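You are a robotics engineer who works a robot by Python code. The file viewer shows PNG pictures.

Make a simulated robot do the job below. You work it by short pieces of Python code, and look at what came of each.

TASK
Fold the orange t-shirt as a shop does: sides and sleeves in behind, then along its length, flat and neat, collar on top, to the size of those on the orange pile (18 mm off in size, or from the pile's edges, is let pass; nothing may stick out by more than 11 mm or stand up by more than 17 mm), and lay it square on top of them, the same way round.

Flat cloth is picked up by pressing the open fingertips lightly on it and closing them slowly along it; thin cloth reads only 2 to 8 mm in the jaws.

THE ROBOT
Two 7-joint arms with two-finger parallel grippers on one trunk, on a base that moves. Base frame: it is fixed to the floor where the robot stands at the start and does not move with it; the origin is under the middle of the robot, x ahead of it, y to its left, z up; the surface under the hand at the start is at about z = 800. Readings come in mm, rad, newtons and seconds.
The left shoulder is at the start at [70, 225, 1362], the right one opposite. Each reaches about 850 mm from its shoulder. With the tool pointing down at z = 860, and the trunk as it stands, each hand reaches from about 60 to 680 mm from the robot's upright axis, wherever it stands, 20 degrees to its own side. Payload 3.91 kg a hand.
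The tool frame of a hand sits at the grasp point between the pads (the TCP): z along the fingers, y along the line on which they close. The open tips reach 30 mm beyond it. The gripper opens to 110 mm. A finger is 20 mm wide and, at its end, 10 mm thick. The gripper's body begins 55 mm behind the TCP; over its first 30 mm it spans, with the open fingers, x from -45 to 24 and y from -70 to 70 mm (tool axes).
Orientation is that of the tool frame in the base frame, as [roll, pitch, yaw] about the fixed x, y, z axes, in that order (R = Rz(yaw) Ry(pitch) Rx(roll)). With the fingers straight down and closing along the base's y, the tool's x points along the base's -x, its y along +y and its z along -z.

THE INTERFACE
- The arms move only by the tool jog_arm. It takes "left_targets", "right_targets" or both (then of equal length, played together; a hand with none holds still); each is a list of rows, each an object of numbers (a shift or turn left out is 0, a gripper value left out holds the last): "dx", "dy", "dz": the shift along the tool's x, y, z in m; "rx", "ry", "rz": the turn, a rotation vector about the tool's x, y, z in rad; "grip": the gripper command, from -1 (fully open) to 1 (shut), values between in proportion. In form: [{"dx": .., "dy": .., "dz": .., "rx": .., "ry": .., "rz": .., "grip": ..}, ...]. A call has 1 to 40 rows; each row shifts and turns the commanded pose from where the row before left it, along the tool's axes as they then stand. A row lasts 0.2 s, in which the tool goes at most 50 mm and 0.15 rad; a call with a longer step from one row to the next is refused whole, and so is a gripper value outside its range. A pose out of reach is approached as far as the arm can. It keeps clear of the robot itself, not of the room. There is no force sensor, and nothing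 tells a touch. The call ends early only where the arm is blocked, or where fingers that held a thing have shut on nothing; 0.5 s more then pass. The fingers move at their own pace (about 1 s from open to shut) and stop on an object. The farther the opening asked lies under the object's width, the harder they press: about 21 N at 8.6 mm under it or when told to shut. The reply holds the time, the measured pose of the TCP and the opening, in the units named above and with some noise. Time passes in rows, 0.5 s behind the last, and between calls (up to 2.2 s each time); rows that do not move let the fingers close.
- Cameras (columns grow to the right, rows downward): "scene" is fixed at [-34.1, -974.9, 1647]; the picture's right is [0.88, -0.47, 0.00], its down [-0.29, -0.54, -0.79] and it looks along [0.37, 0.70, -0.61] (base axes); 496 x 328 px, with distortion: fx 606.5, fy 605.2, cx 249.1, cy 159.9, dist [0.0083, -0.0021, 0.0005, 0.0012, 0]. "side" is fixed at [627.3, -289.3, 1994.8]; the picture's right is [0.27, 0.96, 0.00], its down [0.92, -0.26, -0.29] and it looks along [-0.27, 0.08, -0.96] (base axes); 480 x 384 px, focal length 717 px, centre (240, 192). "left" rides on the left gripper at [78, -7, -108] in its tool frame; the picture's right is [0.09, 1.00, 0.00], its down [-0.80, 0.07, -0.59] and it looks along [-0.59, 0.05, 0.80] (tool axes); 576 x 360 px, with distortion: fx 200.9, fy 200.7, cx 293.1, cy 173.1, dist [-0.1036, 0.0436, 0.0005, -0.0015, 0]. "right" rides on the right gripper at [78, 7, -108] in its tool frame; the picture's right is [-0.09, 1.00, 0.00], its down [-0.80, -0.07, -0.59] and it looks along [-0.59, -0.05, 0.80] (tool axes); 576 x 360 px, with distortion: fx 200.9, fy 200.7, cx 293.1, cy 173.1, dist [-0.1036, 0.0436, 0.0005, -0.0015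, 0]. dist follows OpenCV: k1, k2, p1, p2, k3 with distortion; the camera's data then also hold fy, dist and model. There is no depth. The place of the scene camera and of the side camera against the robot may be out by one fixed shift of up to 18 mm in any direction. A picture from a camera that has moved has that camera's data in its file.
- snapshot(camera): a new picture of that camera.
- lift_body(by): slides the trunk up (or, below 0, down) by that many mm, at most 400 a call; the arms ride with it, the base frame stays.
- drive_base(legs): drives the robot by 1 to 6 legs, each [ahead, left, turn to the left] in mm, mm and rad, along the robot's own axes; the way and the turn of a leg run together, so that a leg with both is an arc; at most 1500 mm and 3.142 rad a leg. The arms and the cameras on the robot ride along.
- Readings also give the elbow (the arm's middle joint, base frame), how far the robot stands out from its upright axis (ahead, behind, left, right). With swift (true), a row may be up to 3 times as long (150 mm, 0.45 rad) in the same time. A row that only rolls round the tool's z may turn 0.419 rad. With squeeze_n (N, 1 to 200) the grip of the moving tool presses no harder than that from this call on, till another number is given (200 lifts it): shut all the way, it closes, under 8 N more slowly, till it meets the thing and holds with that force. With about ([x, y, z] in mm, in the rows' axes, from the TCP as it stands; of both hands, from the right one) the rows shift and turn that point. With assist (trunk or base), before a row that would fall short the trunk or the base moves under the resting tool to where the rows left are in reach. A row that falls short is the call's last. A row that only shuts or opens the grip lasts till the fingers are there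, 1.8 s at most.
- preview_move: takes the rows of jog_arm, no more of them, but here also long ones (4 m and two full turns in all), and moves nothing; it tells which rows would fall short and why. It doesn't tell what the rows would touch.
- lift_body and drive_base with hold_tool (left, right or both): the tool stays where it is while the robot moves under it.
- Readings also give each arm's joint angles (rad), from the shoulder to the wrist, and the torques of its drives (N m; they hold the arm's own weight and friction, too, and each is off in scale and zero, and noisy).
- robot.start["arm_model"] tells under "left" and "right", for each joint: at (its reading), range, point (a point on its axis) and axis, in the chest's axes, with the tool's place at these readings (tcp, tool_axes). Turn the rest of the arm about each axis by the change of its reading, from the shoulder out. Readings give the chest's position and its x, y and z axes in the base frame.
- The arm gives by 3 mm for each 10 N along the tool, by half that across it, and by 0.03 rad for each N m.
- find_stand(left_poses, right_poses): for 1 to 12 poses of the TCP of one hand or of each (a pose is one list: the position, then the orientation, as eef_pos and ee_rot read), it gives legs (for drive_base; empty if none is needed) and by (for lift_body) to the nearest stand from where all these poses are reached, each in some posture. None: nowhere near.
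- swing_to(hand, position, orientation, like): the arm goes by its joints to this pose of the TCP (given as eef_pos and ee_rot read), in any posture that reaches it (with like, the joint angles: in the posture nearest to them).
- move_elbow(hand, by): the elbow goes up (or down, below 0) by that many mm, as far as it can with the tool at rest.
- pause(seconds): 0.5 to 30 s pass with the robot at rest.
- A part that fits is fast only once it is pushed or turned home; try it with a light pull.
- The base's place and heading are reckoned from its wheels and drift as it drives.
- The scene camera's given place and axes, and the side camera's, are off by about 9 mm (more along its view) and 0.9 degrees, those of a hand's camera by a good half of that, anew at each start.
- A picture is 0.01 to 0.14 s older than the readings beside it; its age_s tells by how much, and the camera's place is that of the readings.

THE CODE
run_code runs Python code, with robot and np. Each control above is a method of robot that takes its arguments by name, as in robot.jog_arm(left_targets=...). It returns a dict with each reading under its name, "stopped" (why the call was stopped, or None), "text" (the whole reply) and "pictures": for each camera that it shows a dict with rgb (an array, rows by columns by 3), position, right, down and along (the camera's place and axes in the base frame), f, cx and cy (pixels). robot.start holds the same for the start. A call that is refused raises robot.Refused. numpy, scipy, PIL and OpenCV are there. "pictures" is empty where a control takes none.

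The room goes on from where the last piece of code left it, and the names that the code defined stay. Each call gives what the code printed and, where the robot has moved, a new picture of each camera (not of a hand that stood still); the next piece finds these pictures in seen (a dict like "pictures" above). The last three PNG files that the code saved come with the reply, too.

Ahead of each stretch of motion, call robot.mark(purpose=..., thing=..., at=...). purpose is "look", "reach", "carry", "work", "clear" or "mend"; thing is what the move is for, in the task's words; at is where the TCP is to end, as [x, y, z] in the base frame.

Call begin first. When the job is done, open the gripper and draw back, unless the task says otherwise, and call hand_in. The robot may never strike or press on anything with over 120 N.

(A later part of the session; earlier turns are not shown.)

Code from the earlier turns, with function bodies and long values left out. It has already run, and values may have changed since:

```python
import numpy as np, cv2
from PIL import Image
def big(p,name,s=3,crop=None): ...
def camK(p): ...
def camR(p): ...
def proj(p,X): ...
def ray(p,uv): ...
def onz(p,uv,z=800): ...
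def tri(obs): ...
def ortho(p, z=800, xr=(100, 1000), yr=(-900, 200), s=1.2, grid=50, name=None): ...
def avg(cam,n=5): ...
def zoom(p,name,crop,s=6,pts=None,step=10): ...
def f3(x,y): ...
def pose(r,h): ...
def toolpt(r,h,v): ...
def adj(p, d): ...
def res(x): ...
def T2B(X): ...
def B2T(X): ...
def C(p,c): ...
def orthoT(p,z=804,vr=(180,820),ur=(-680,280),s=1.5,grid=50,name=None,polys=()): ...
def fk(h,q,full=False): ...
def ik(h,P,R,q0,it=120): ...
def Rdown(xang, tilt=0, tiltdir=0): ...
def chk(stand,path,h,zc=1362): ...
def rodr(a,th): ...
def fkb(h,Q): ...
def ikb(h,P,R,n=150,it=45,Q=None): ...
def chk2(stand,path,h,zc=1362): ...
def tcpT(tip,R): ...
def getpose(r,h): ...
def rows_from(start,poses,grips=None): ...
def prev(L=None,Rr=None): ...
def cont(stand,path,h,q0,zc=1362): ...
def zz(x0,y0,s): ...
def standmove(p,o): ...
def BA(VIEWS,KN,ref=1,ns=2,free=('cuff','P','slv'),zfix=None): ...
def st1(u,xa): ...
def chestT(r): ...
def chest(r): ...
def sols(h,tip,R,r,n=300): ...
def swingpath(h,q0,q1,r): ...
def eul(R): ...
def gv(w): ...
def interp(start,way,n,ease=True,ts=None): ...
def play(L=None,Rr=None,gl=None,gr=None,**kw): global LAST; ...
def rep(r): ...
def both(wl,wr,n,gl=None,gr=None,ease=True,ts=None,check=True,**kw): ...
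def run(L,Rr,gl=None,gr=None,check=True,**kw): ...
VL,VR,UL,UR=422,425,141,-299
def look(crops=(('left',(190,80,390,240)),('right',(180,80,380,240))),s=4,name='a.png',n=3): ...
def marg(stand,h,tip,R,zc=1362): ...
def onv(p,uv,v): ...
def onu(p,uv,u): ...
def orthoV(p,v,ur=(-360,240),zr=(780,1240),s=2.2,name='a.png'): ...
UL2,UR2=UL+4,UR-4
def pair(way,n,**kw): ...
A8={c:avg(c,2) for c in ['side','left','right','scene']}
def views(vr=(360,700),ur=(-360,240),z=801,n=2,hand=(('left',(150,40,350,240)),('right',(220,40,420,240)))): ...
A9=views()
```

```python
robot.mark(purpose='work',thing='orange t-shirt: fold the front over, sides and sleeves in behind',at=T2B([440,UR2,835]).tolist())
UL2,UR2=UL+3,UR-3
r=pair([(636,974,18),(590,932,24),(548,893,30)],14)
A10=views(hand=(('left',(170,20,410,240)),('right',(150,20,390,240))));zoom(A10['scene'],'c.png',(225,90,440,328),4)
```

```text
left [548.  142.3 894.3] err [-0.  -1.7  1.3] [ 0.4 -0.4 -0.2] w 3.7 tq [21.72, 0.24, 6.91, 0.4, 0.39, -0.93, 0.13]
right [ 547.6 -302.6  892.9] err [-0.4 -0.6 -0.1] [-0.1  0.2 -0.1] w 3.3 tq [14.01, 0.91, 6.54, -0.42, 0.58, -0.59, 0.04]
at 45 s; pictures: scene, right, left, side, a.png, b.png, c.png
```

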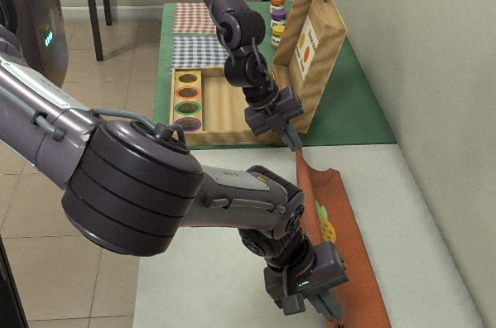

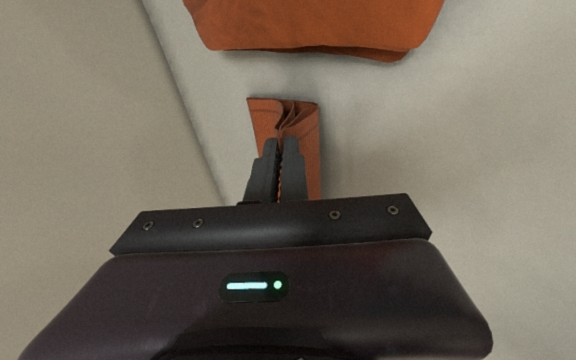

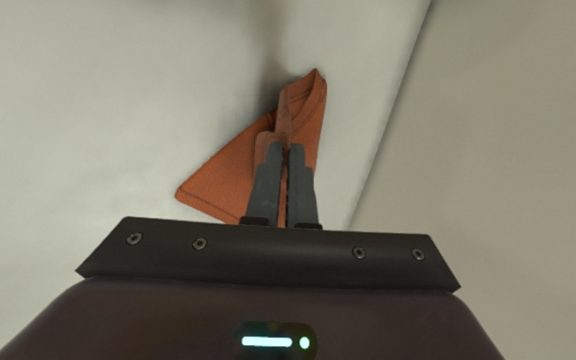

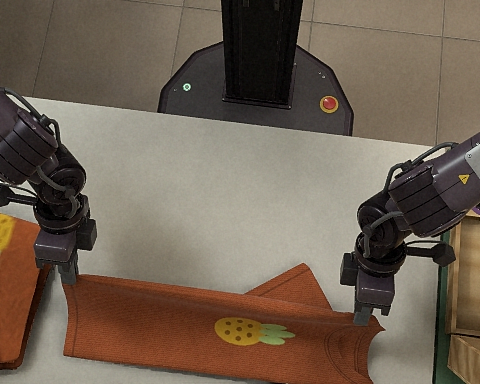

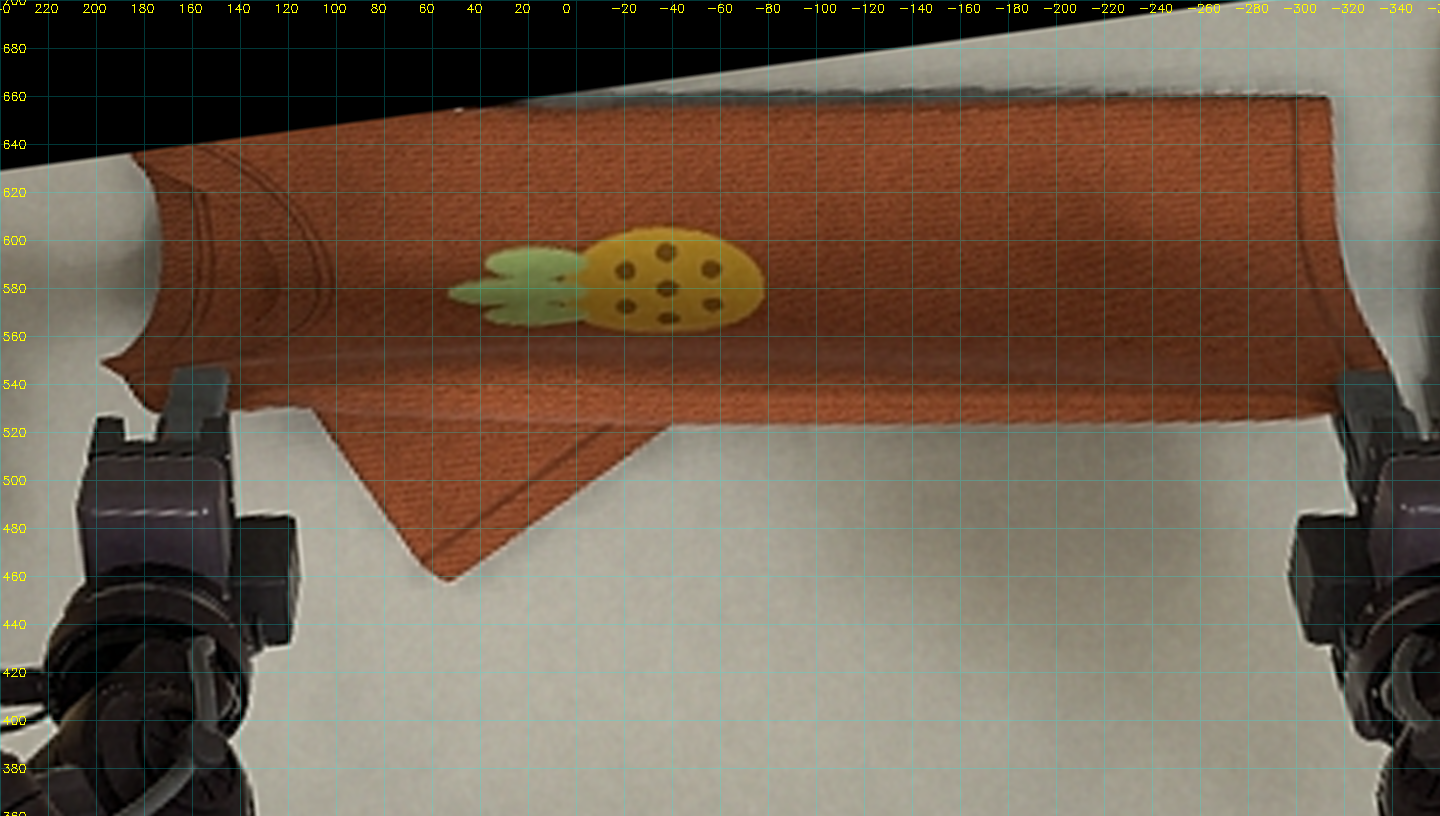

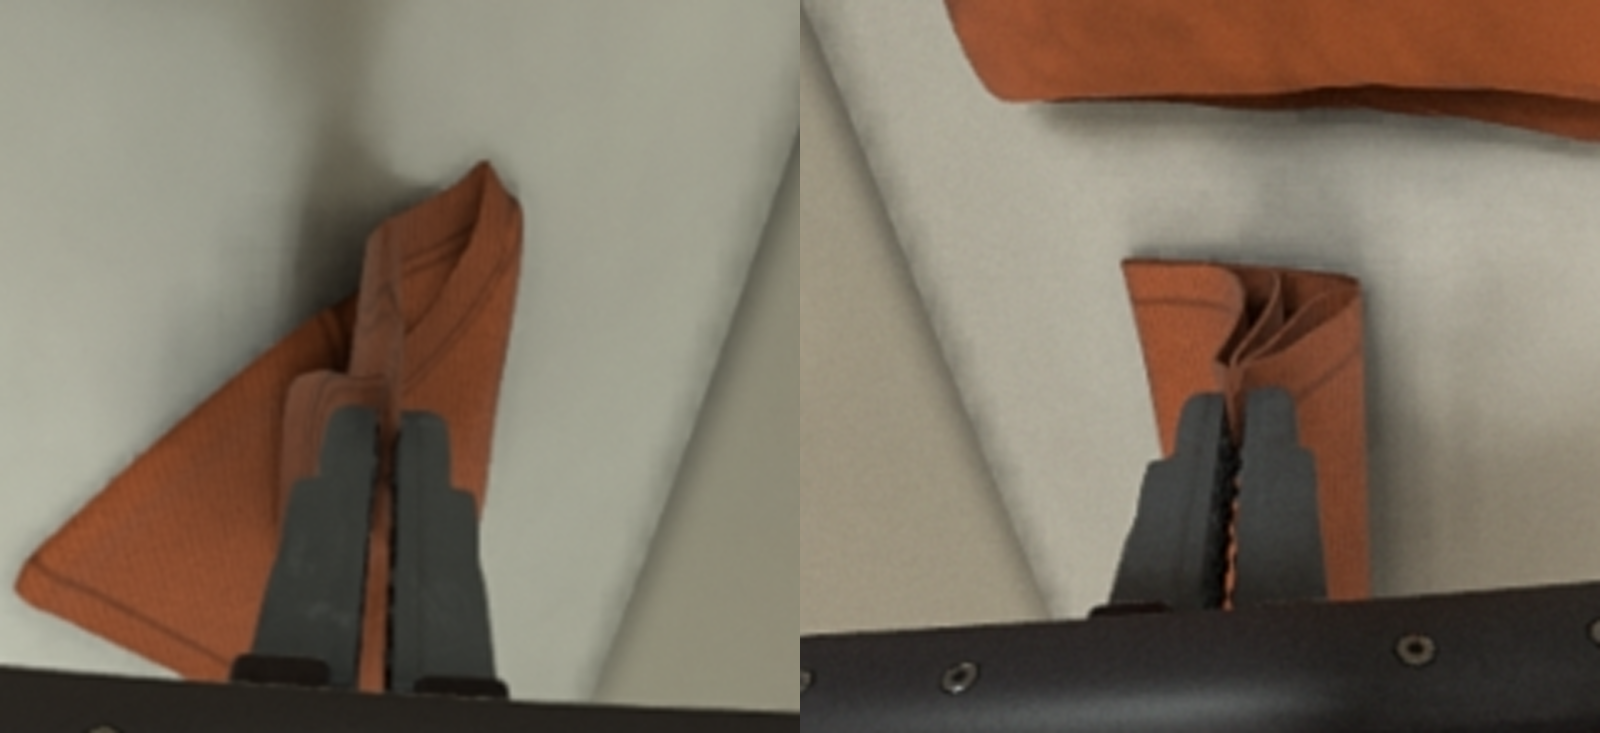

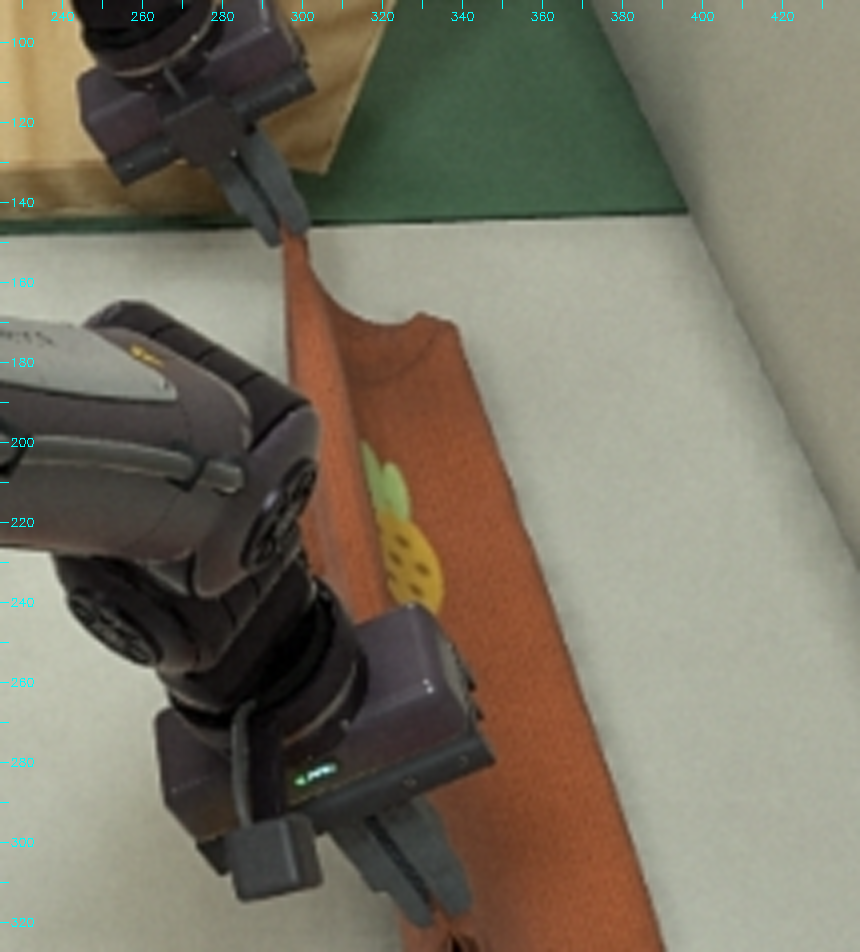

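```python
r=pair([(518,872,34),(485,850,38)],8)
A11=views(hand=(('left',(170,20,410,240)),('right',(150,20,390,240))));zoom(A11['scene'],'c.png',(225,90,440,328),4)
```

```text
left [485.2 143.1 851.5] err [ 0.2 -0.9  1.5] [ 0.3 -0.4 -0.2] w 3.7 tq [16.76, 2.24, 5.66, 1.81, 0.86, -0.87, 0.01]
right [ 484.5 -302.2  850.6] err [-0.5 -0.2  0.6] [-0.2 -0.  -0.1] w 3.3 tq [9.88, 3.19, 4.91, 1.69, 1.03, -0.54, -0.01]
at 49 s; pictures: scene, right, left, side, a.png, b.png, c.png
```

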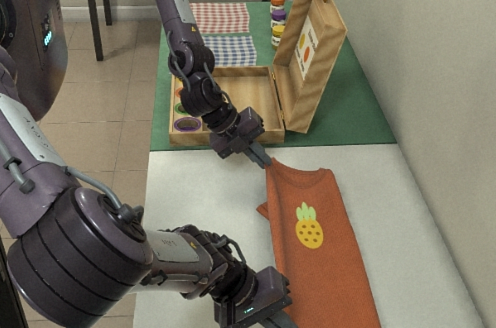

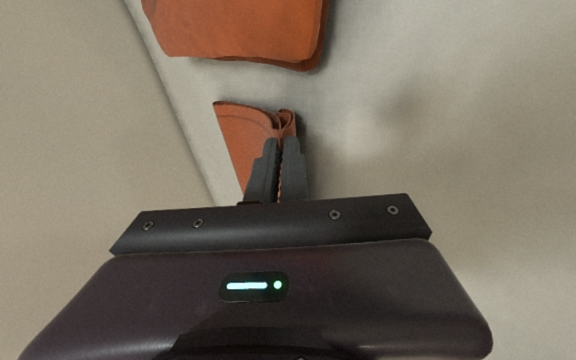

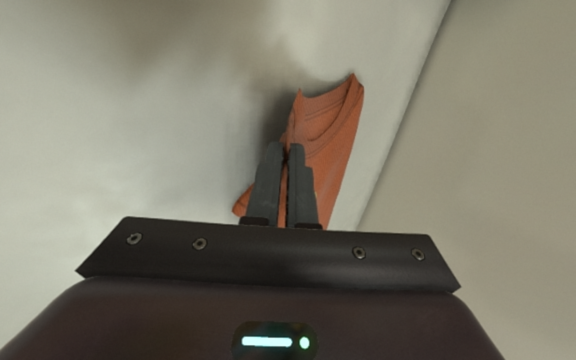

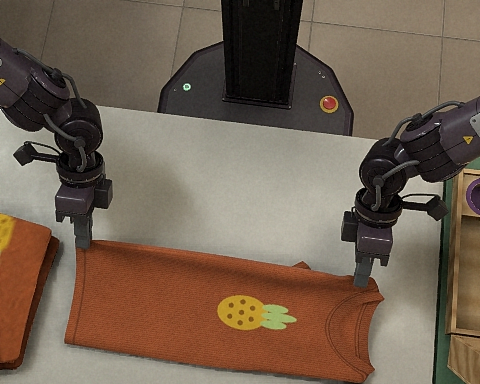

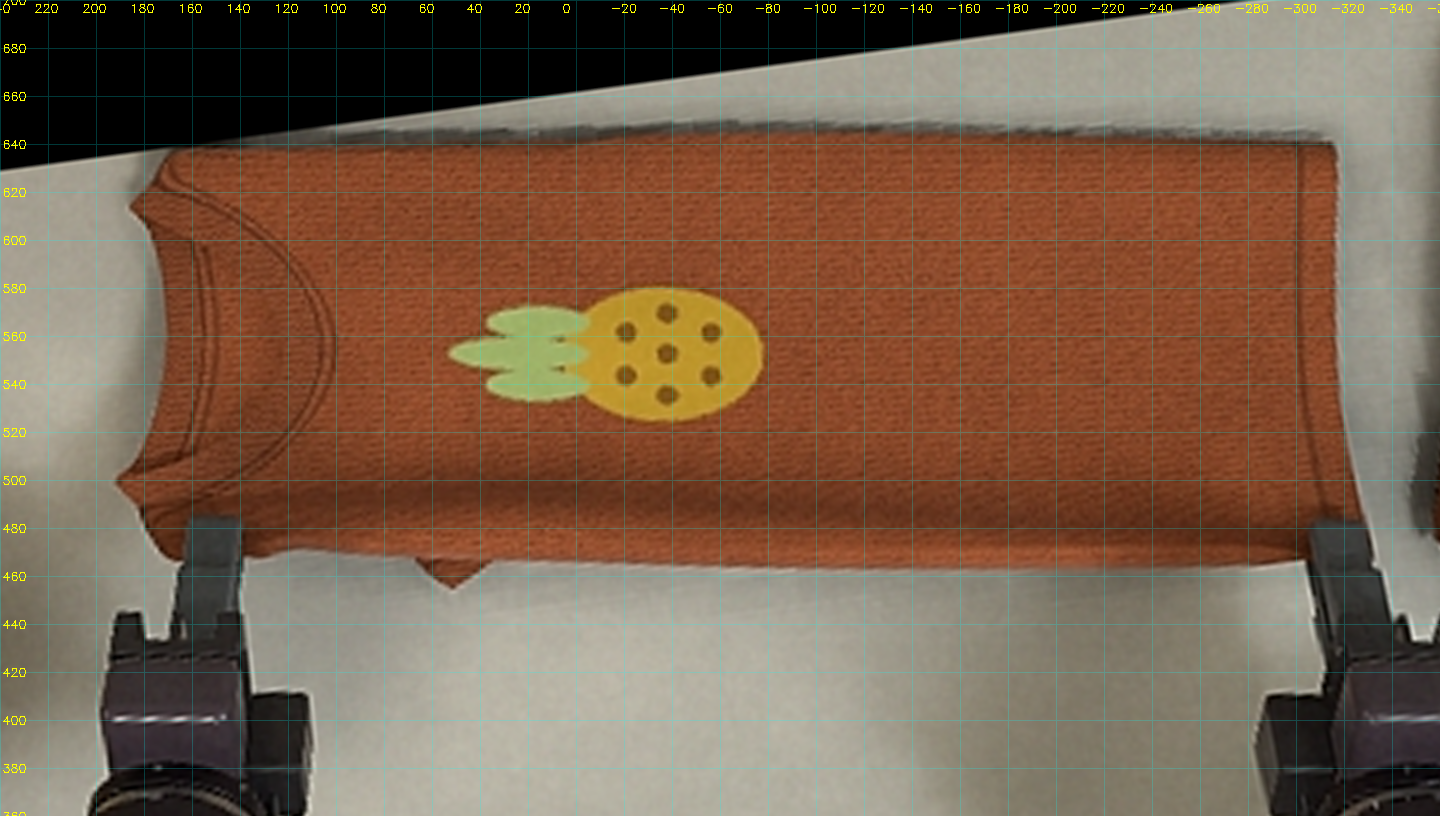

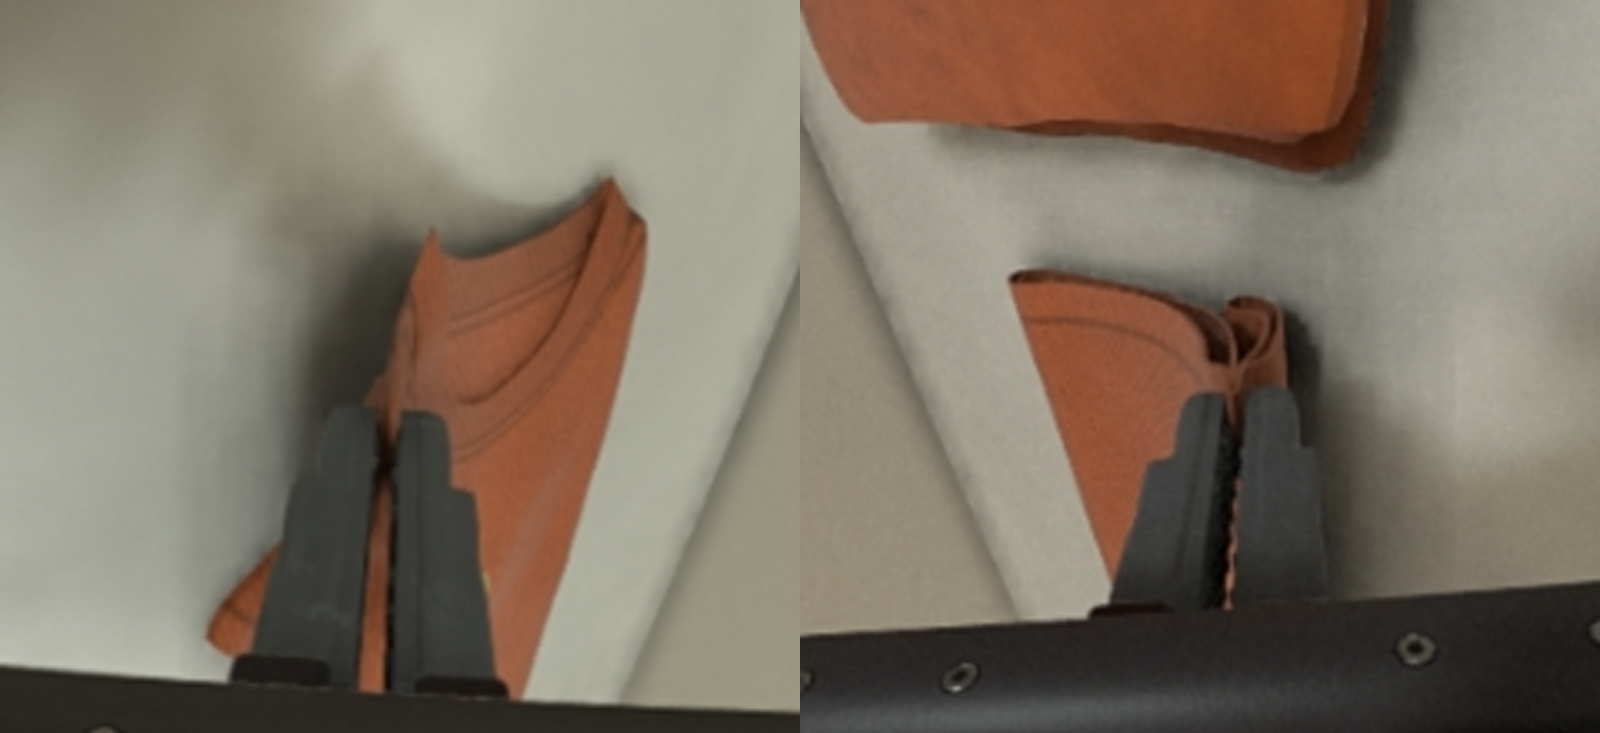

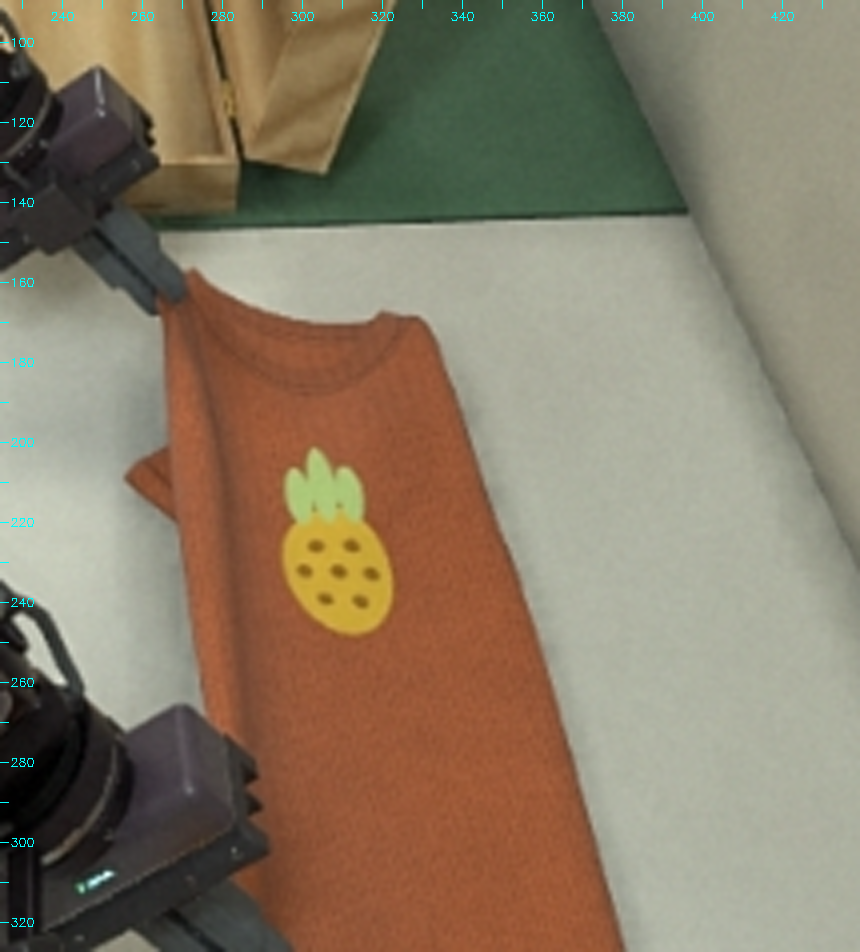

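```python
UL2,UR2=UL+2,UR-2
r=both([([466,UL2,832],Rdown(90,41)),([450,UL2,813],Rdown(90,44))],[([467,UR2,832],Rdown(270,41)),([452,UR2,813.5],Rdown(270,44))],7)
A12=views(hand=(('left',(170,20,410,240)),('right',(150,20,390,240))));zoom(A12['scene'],'c.png',(225,90,440,328),4)
```

```text
left [450.4 141.6 813.9] err [ 0.4 -1.4  0.9] [ 0.2 -0.5 -0.3] w 3.7 tq [14.62, 3.85, 4.57, 2.94, 0.99, -0.35, 0.05]
right [ 451.3 -300.6  814. ] err [-0.7  0.4  0.5] [ 0.3 -0.1 -0. ] w 3.3 tq [8.3, 4.25, 3.45, 2.6, 1.28, -0.04, -0.03]
at 54 s; pictures: scene, right, left, side, a.png, b.png, c.png
```

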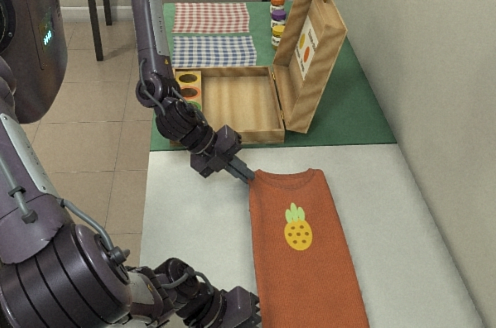

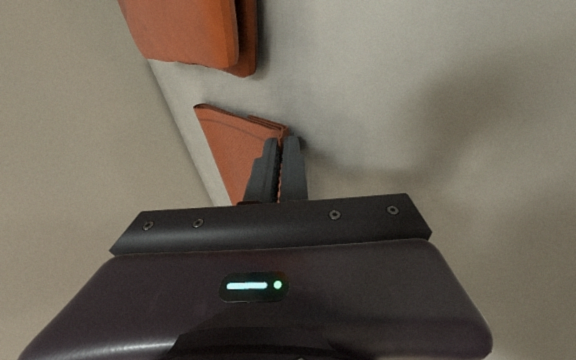

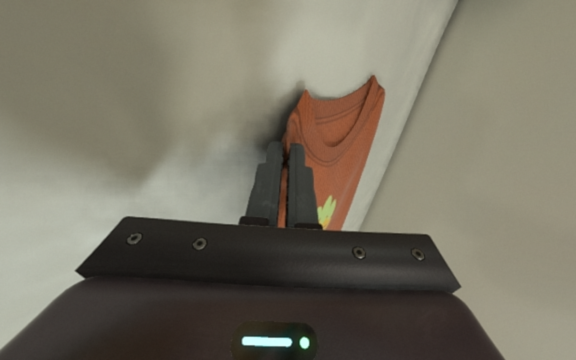

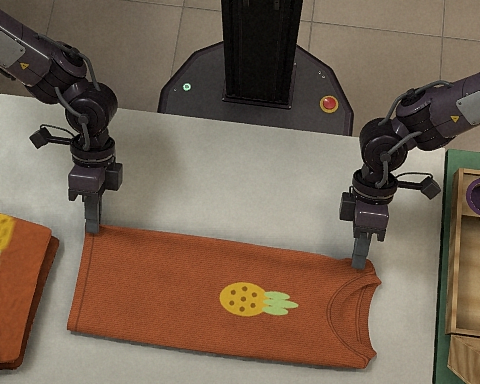

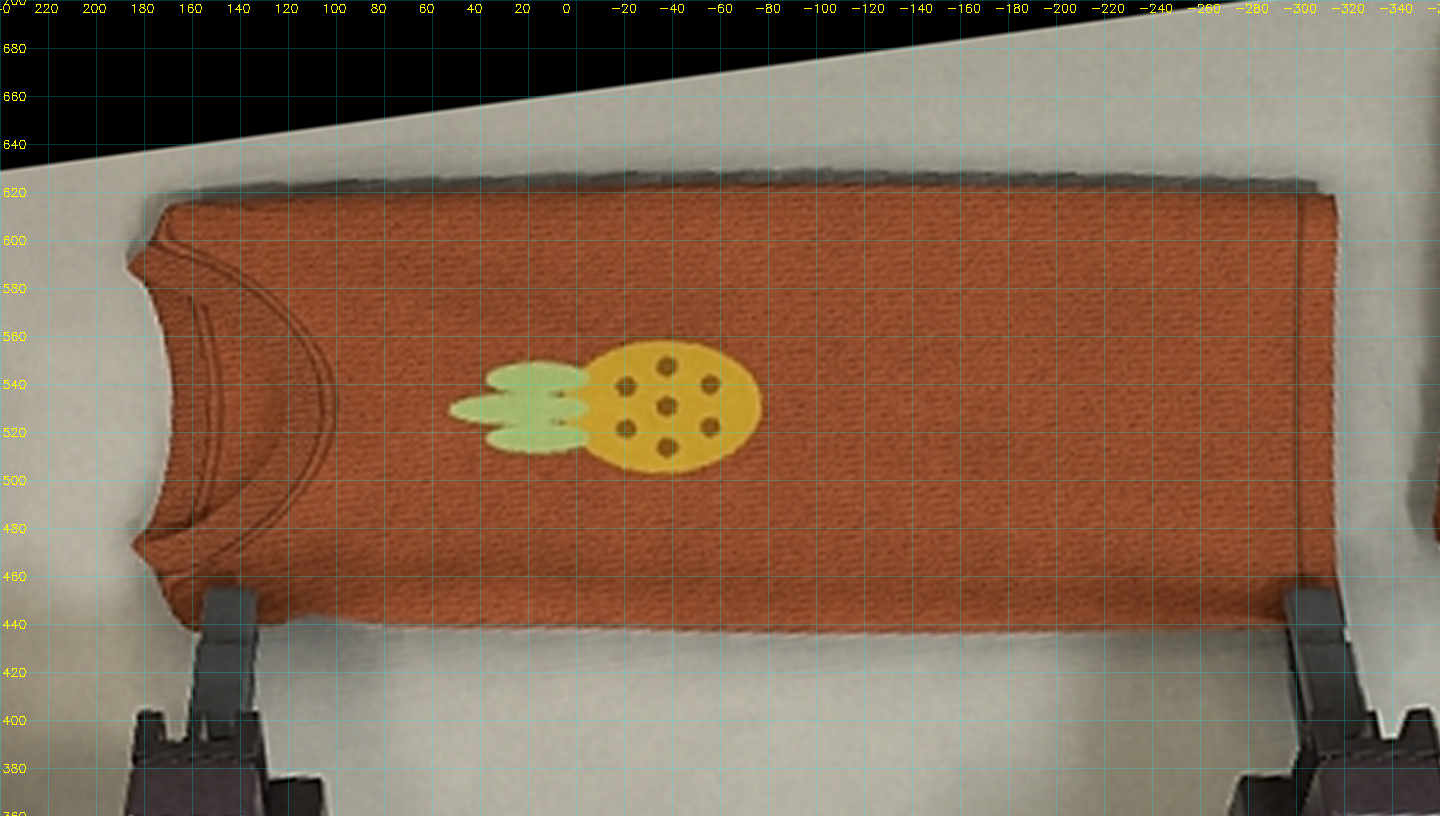

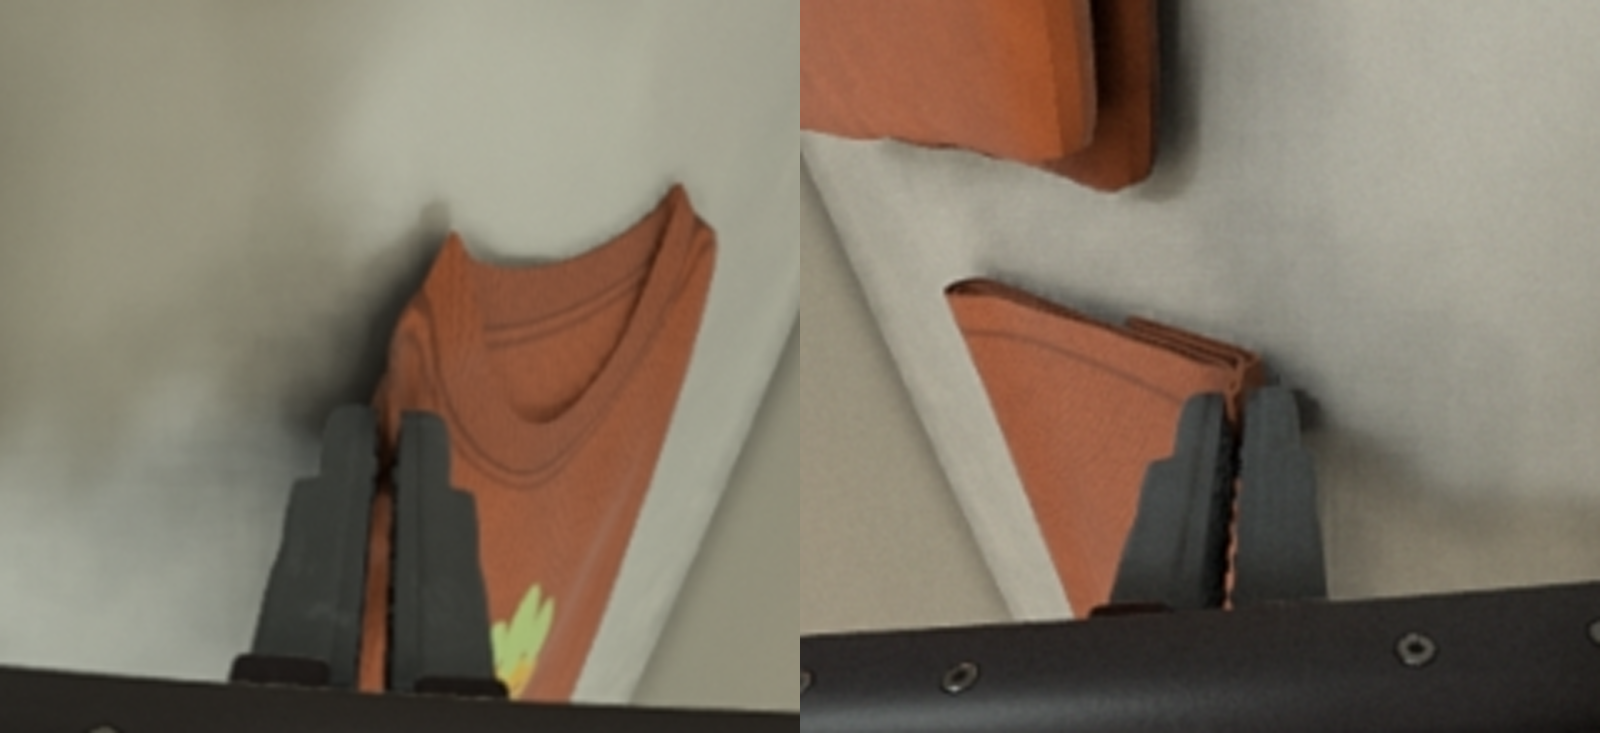

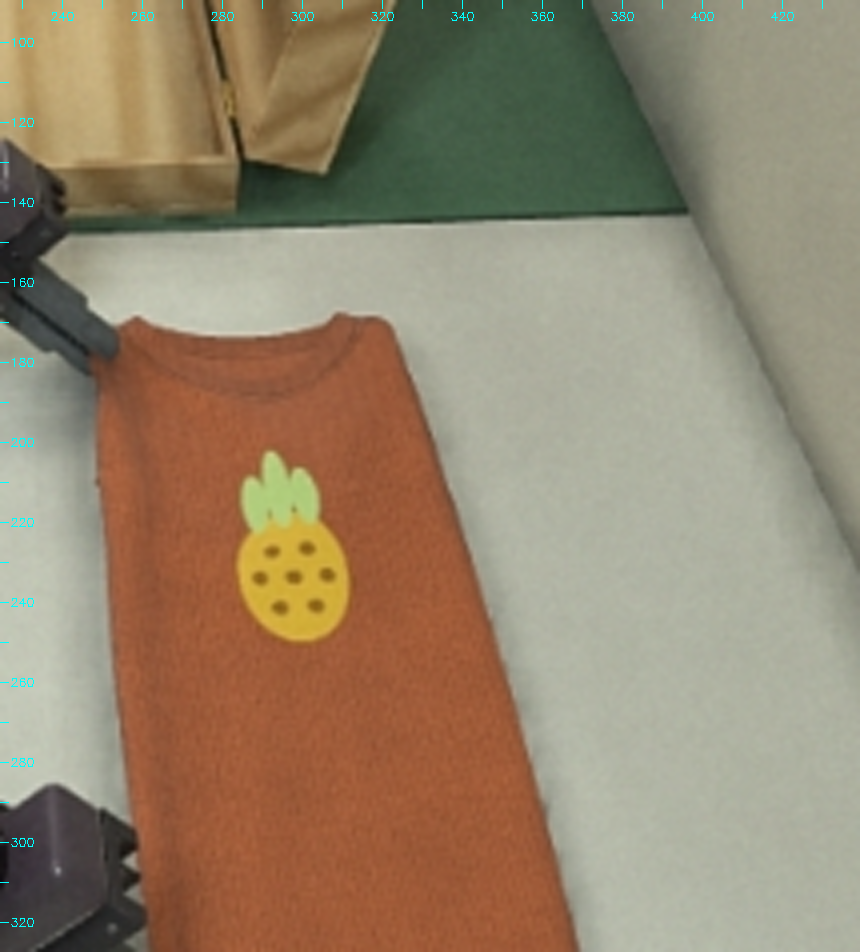

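```python
def mask(im):
    f=im.astype(float);return (f[...,0]-f[...,2])/(f.sum(2)+1)>.17
def edges(p,z=806,us=range(160,-320,-40),vr=(380,700)):
    im=orthoT(p,z=z,vr=vr,ur=(-340,220),s=2,grid=0);m=mask(im)
    for u in us:
        col=np.where(m[:,int((220-u)*2)])[0]
        if len(col): print(u,'far',vr[1]-col.min()/2,'near',vr[1]-col.max()/2,'w',(col.max()-col.min())/2)
edges(C(A12['side'],'side'),z=808)
print('tip now',B2T(onz(C(A12['scene'],'scene'),(248.5,210),801)),'before',B2T(onz(C(A11['scene'],'scene'),(255.5,209.3),801)))
for nm,s_,c_ in (('dot',(242.5,299),(298,233.5)),):
    X,e=tri([(C(A12['side'],'side'),np.array(s_)),(C(A12['scene'],'scene'),np.array(c_))]);print(nm,B2T(X),e)
zoom(A12['right'],'a.png',(180,90,320,170),10);zoom(A12['scene'],'b.png',(230,160,350,260),10)
```

```text
160 far 616.5 near 396.5 w 220.0
120 far 619.5 near 442.5 w 177.0
80 far 620.5 near 441.5 w 179.0
40 far 622.0 near 440.5 w 181.5
0 far 623.0 near 440.5 w 182.5
-40 far 624.0 near 439.5 w 184.5
-80 far 624.5 near 438.5 w 186.0
-120 far 624.0 near 438.5 w 185.5
-160 far 623.5 near 438.5 w 185.0
-200 far 623.0 near 439.0 w 184.0
-240 far 622.0 near 439.0 w 183.0
-280 far 621.0 near 439.5 w 181.5
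tip now [[440.04633897  49.87652009 801.        ]] before [[454.81982174  51.29653146 801.        ]]
dot [532.19867949 -37.94620807 812.55527637] [array([ 0.2, -0.4]), array([0.4, 0.1])]
at 54 s; pictures: a.png, b.png
```

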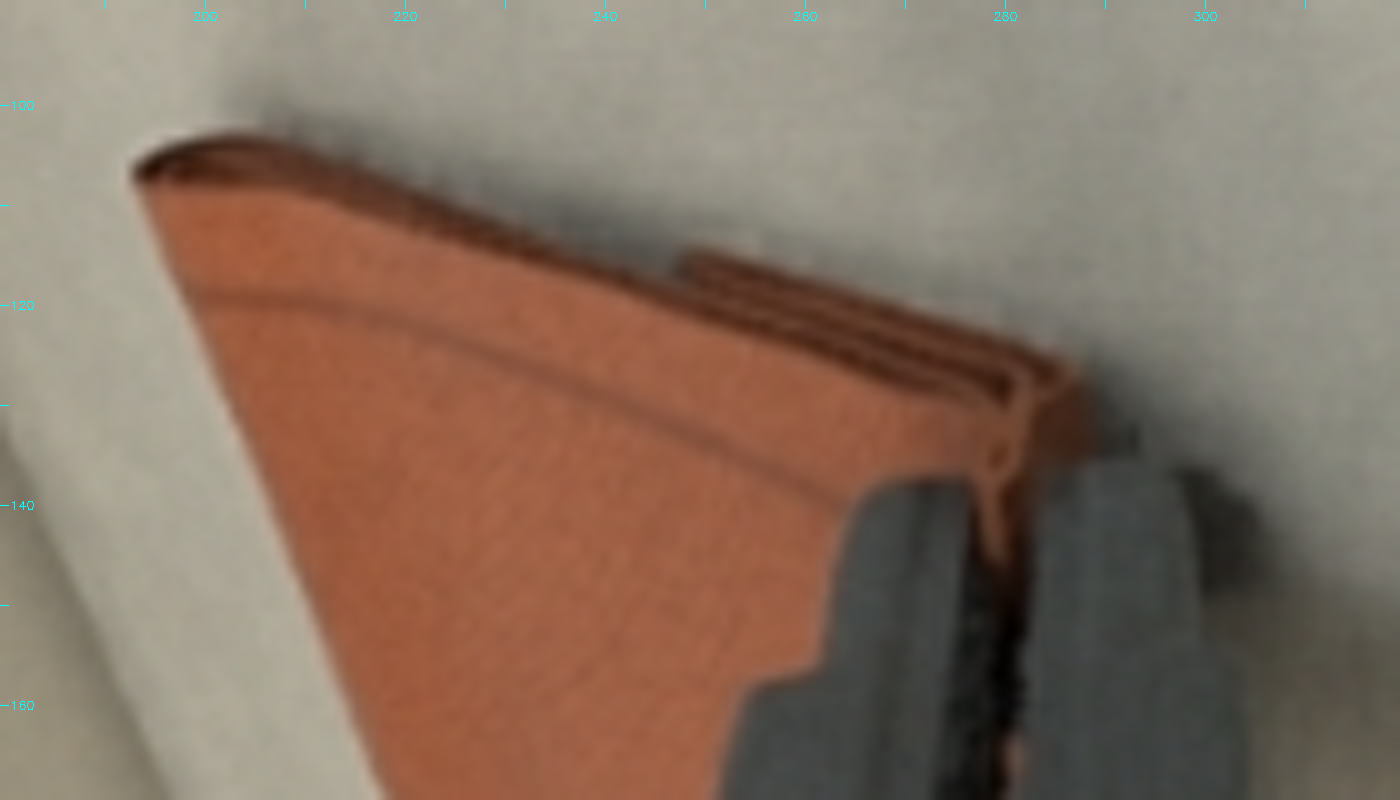

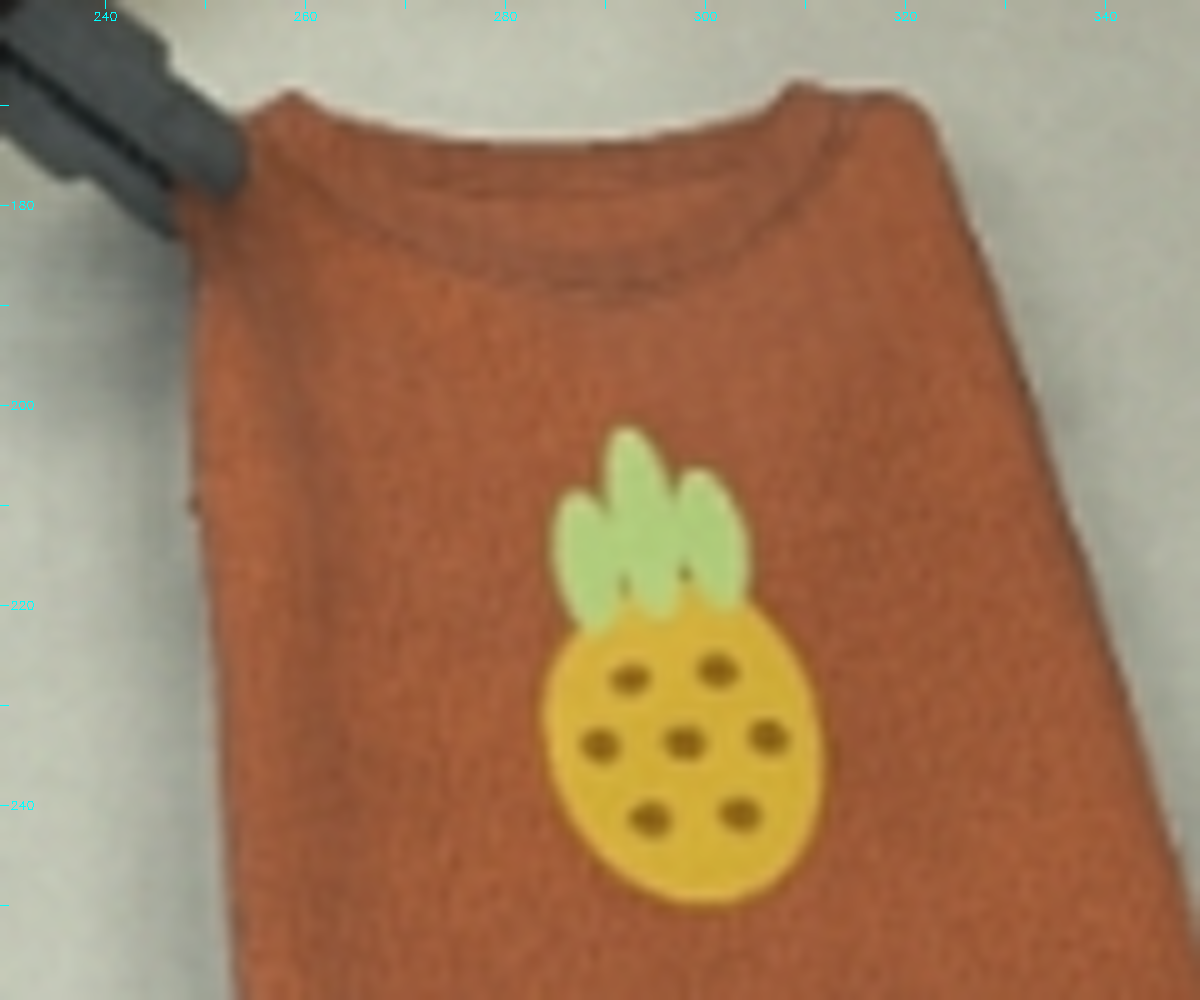

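```python
robot.mark(purpose='work',thing='orange t-shirt: roll the far fold out to the width of the pile',at=T2B([425,UR2,888]).tolist())
r=both([([463,UL2+1,848],Rdown(90,41)),([458,UL2+1,868],Rdown(90,39)),([441,UL2+1,868],Rdown(90,39))],[([465,UR2-1,848],Rdown(270,41)),([462,UR2-1,868],Rdown(270,39)),([447,UR2-1,868],Rdown(270,39))],10)
A13=views(vr=(340,680),hand=(('left',(170,20,410,240)),('right',(150,20,390,240))));zoom(A13['scene'],'c.png',(205,110,420,328),4)
edges(C(A13['side'],'side'),z=808)
```

```text
left [440.7 142.7 868.9] err [-0.3 -1.3  0.9] [ 0.4 -0.4 -0.1] w 3.7 tq [13.03, 3.65, 5.35, 3.1, 0.85, -0.35, 0.13]
right [ 446.2 -301.5  868.7] err [-0.8  0.5  0.7] [-0.2  0.  -0.2] w 3.3 tq [7.95, 4.29, 4.48, 2.35, 1.14, -0.29, 0.04]
160 far 594.0 near 436.0 w 158.0
120 far 596.5 near 423.5 w 173.0
80 far 597.0 near 421.5 w 175.5
40 far 599.5 near 420.5 w 179.0
0 far 600.5 near 419.5 w 181.0
-40 far 602.0 near 419.0 w 183.0
-80 far 603.0 near 418.0 w 185.0
-120 far 603.5 near 418.5 w 185.0
-160 far 604.0 near 418.5 w 185.5
-200 far 604.5 near 419.5 w 185.0
-240 far 605.5 near 420.5 w 185.0
-280 far 605.5 near 422.5 w 183.0
at 58 s; pictures: scene, right, left, side, a.png, b.png, c.png
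```

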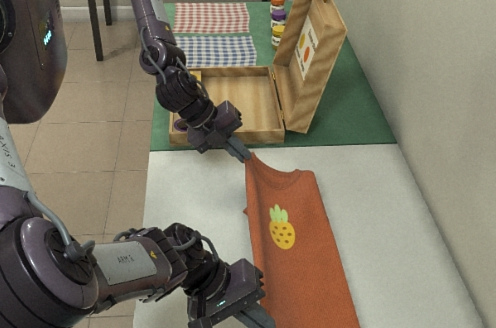

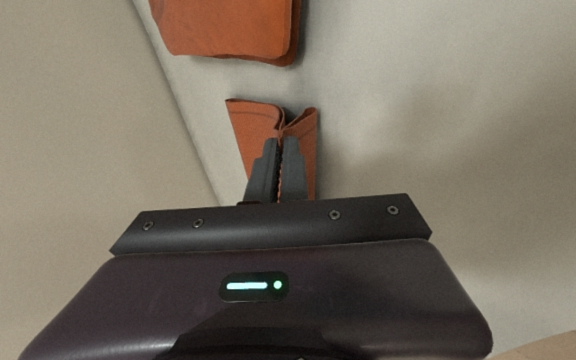

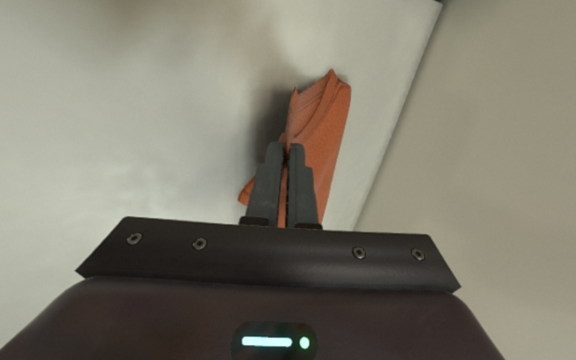

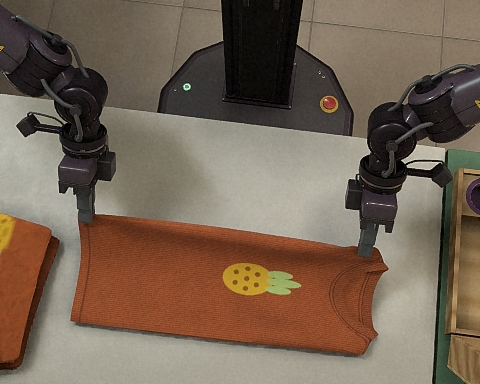

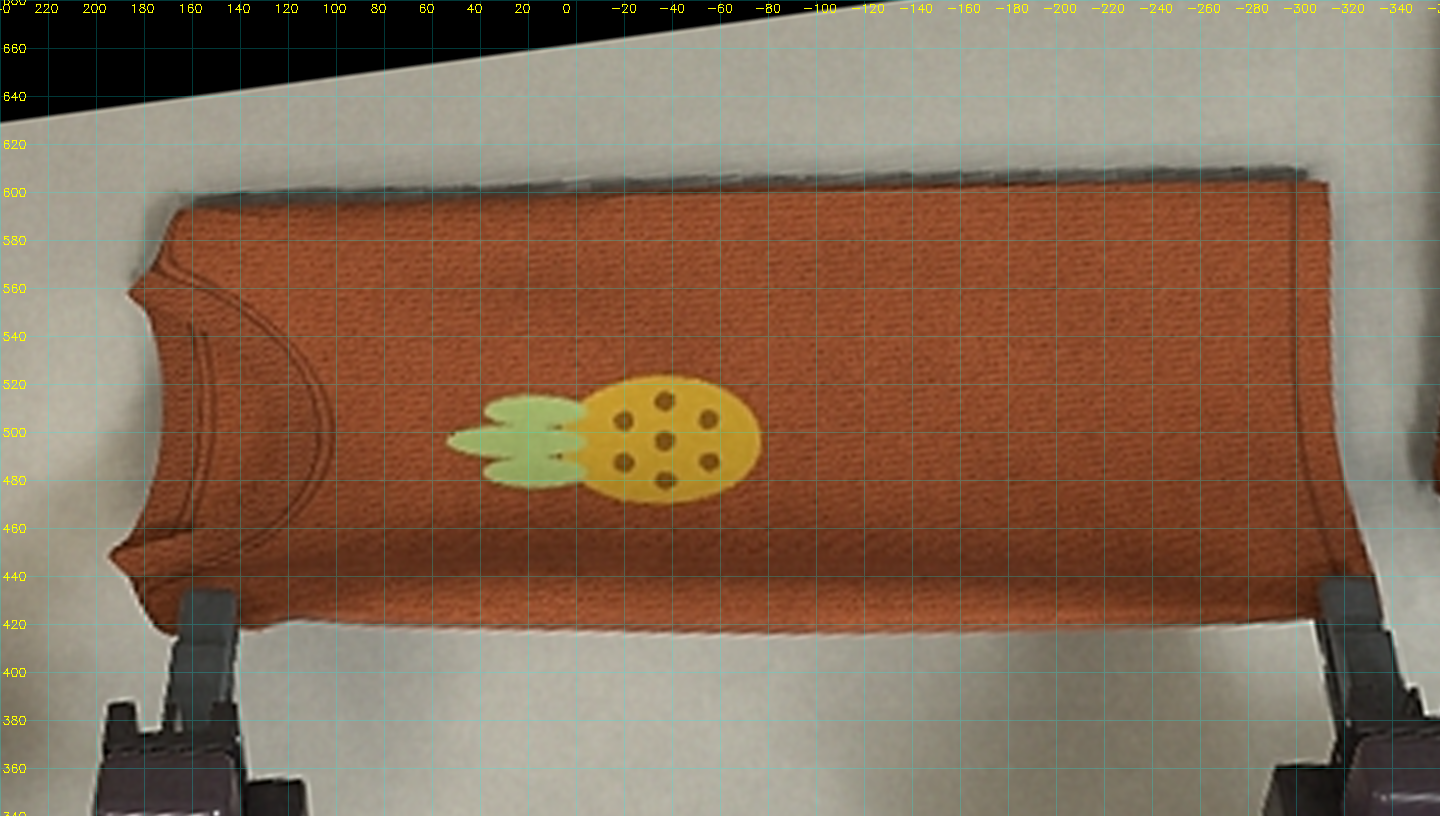

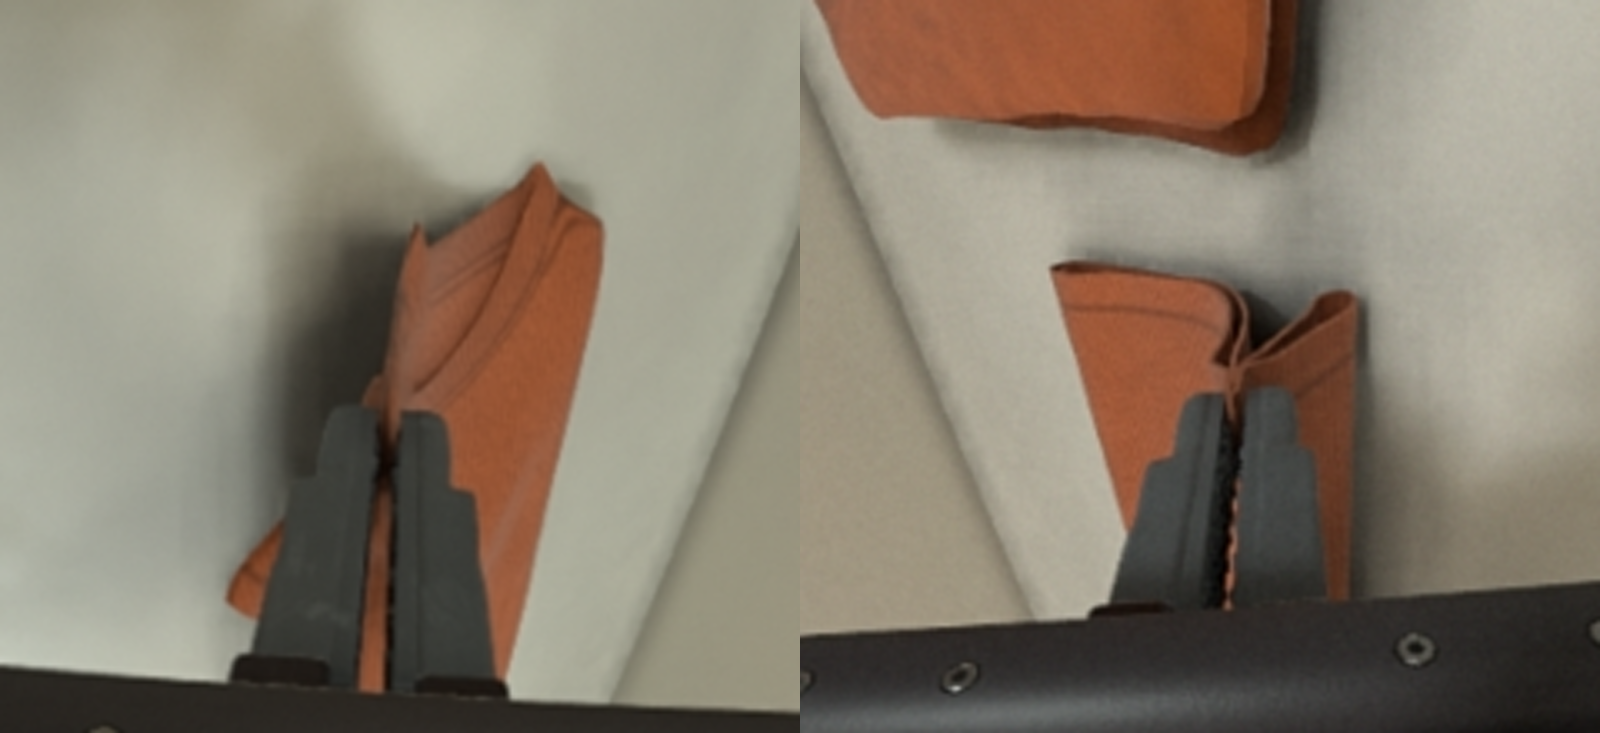

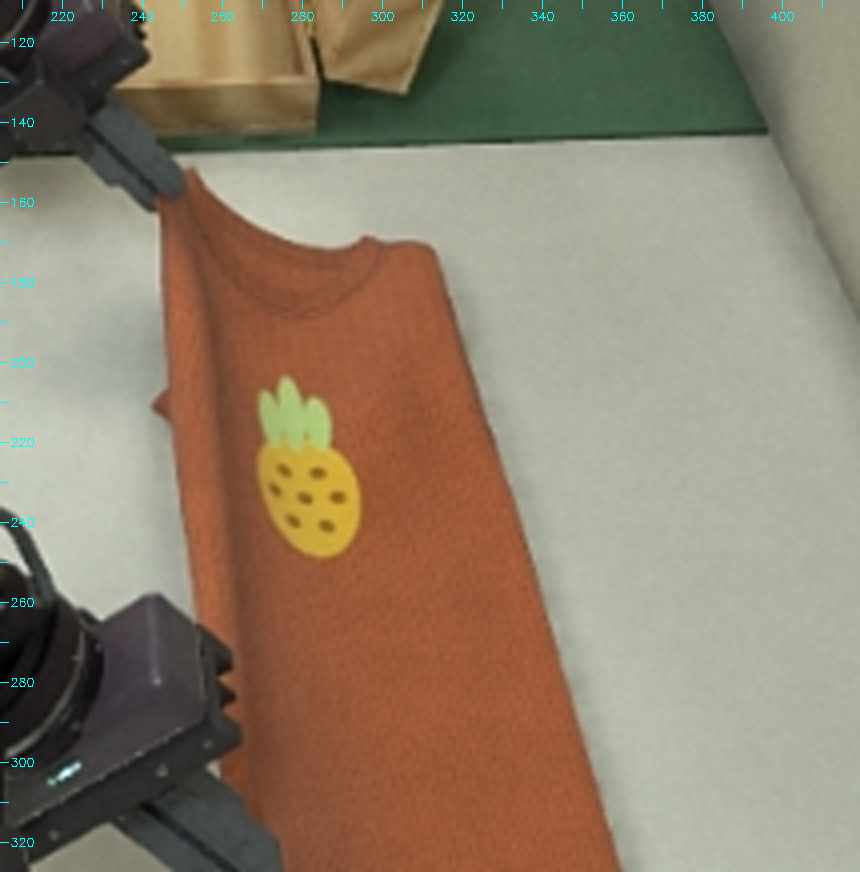

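```python
rr=lambda x,y: np.array([150+(x-800)/3.333,20+y/3.333])
for A,pts in ((A13,[(1355,293),(1315,297),(1052,267)]),(A11,[(1230,300),(1280,305),(1010,275)]),(A12,[(1128,320),(946,290)]),(A10,[(1358,280),(1123,260)])):
    print(onu(C(A['right'],'right'),[rr(*p) for p in pts],-313.5).round(0).tolist())
print('tip',B2T(onz(C(A13['scene'],'scene'),(242.5,211),801)))
```

```text
[[455.0, -314.0, 807.0], [464.0, -314.0, 815.0], [583.0, -314.0, 824.0]]
[[524.0, -314.0, 807.0], [507.0, -314.0, 805.0], [630.0, -314.0, 817.0]]
[[506.0, -314.0, 805.0], [600.0, -314.0, 821.0]]
[[551.0, -314.0, 819.0], [650.0, -314.0, 815.0]]
tip [[427.34345127  47.41575527 801.        ]]
at 58 s; pictures: none, as the robot has not moved
```

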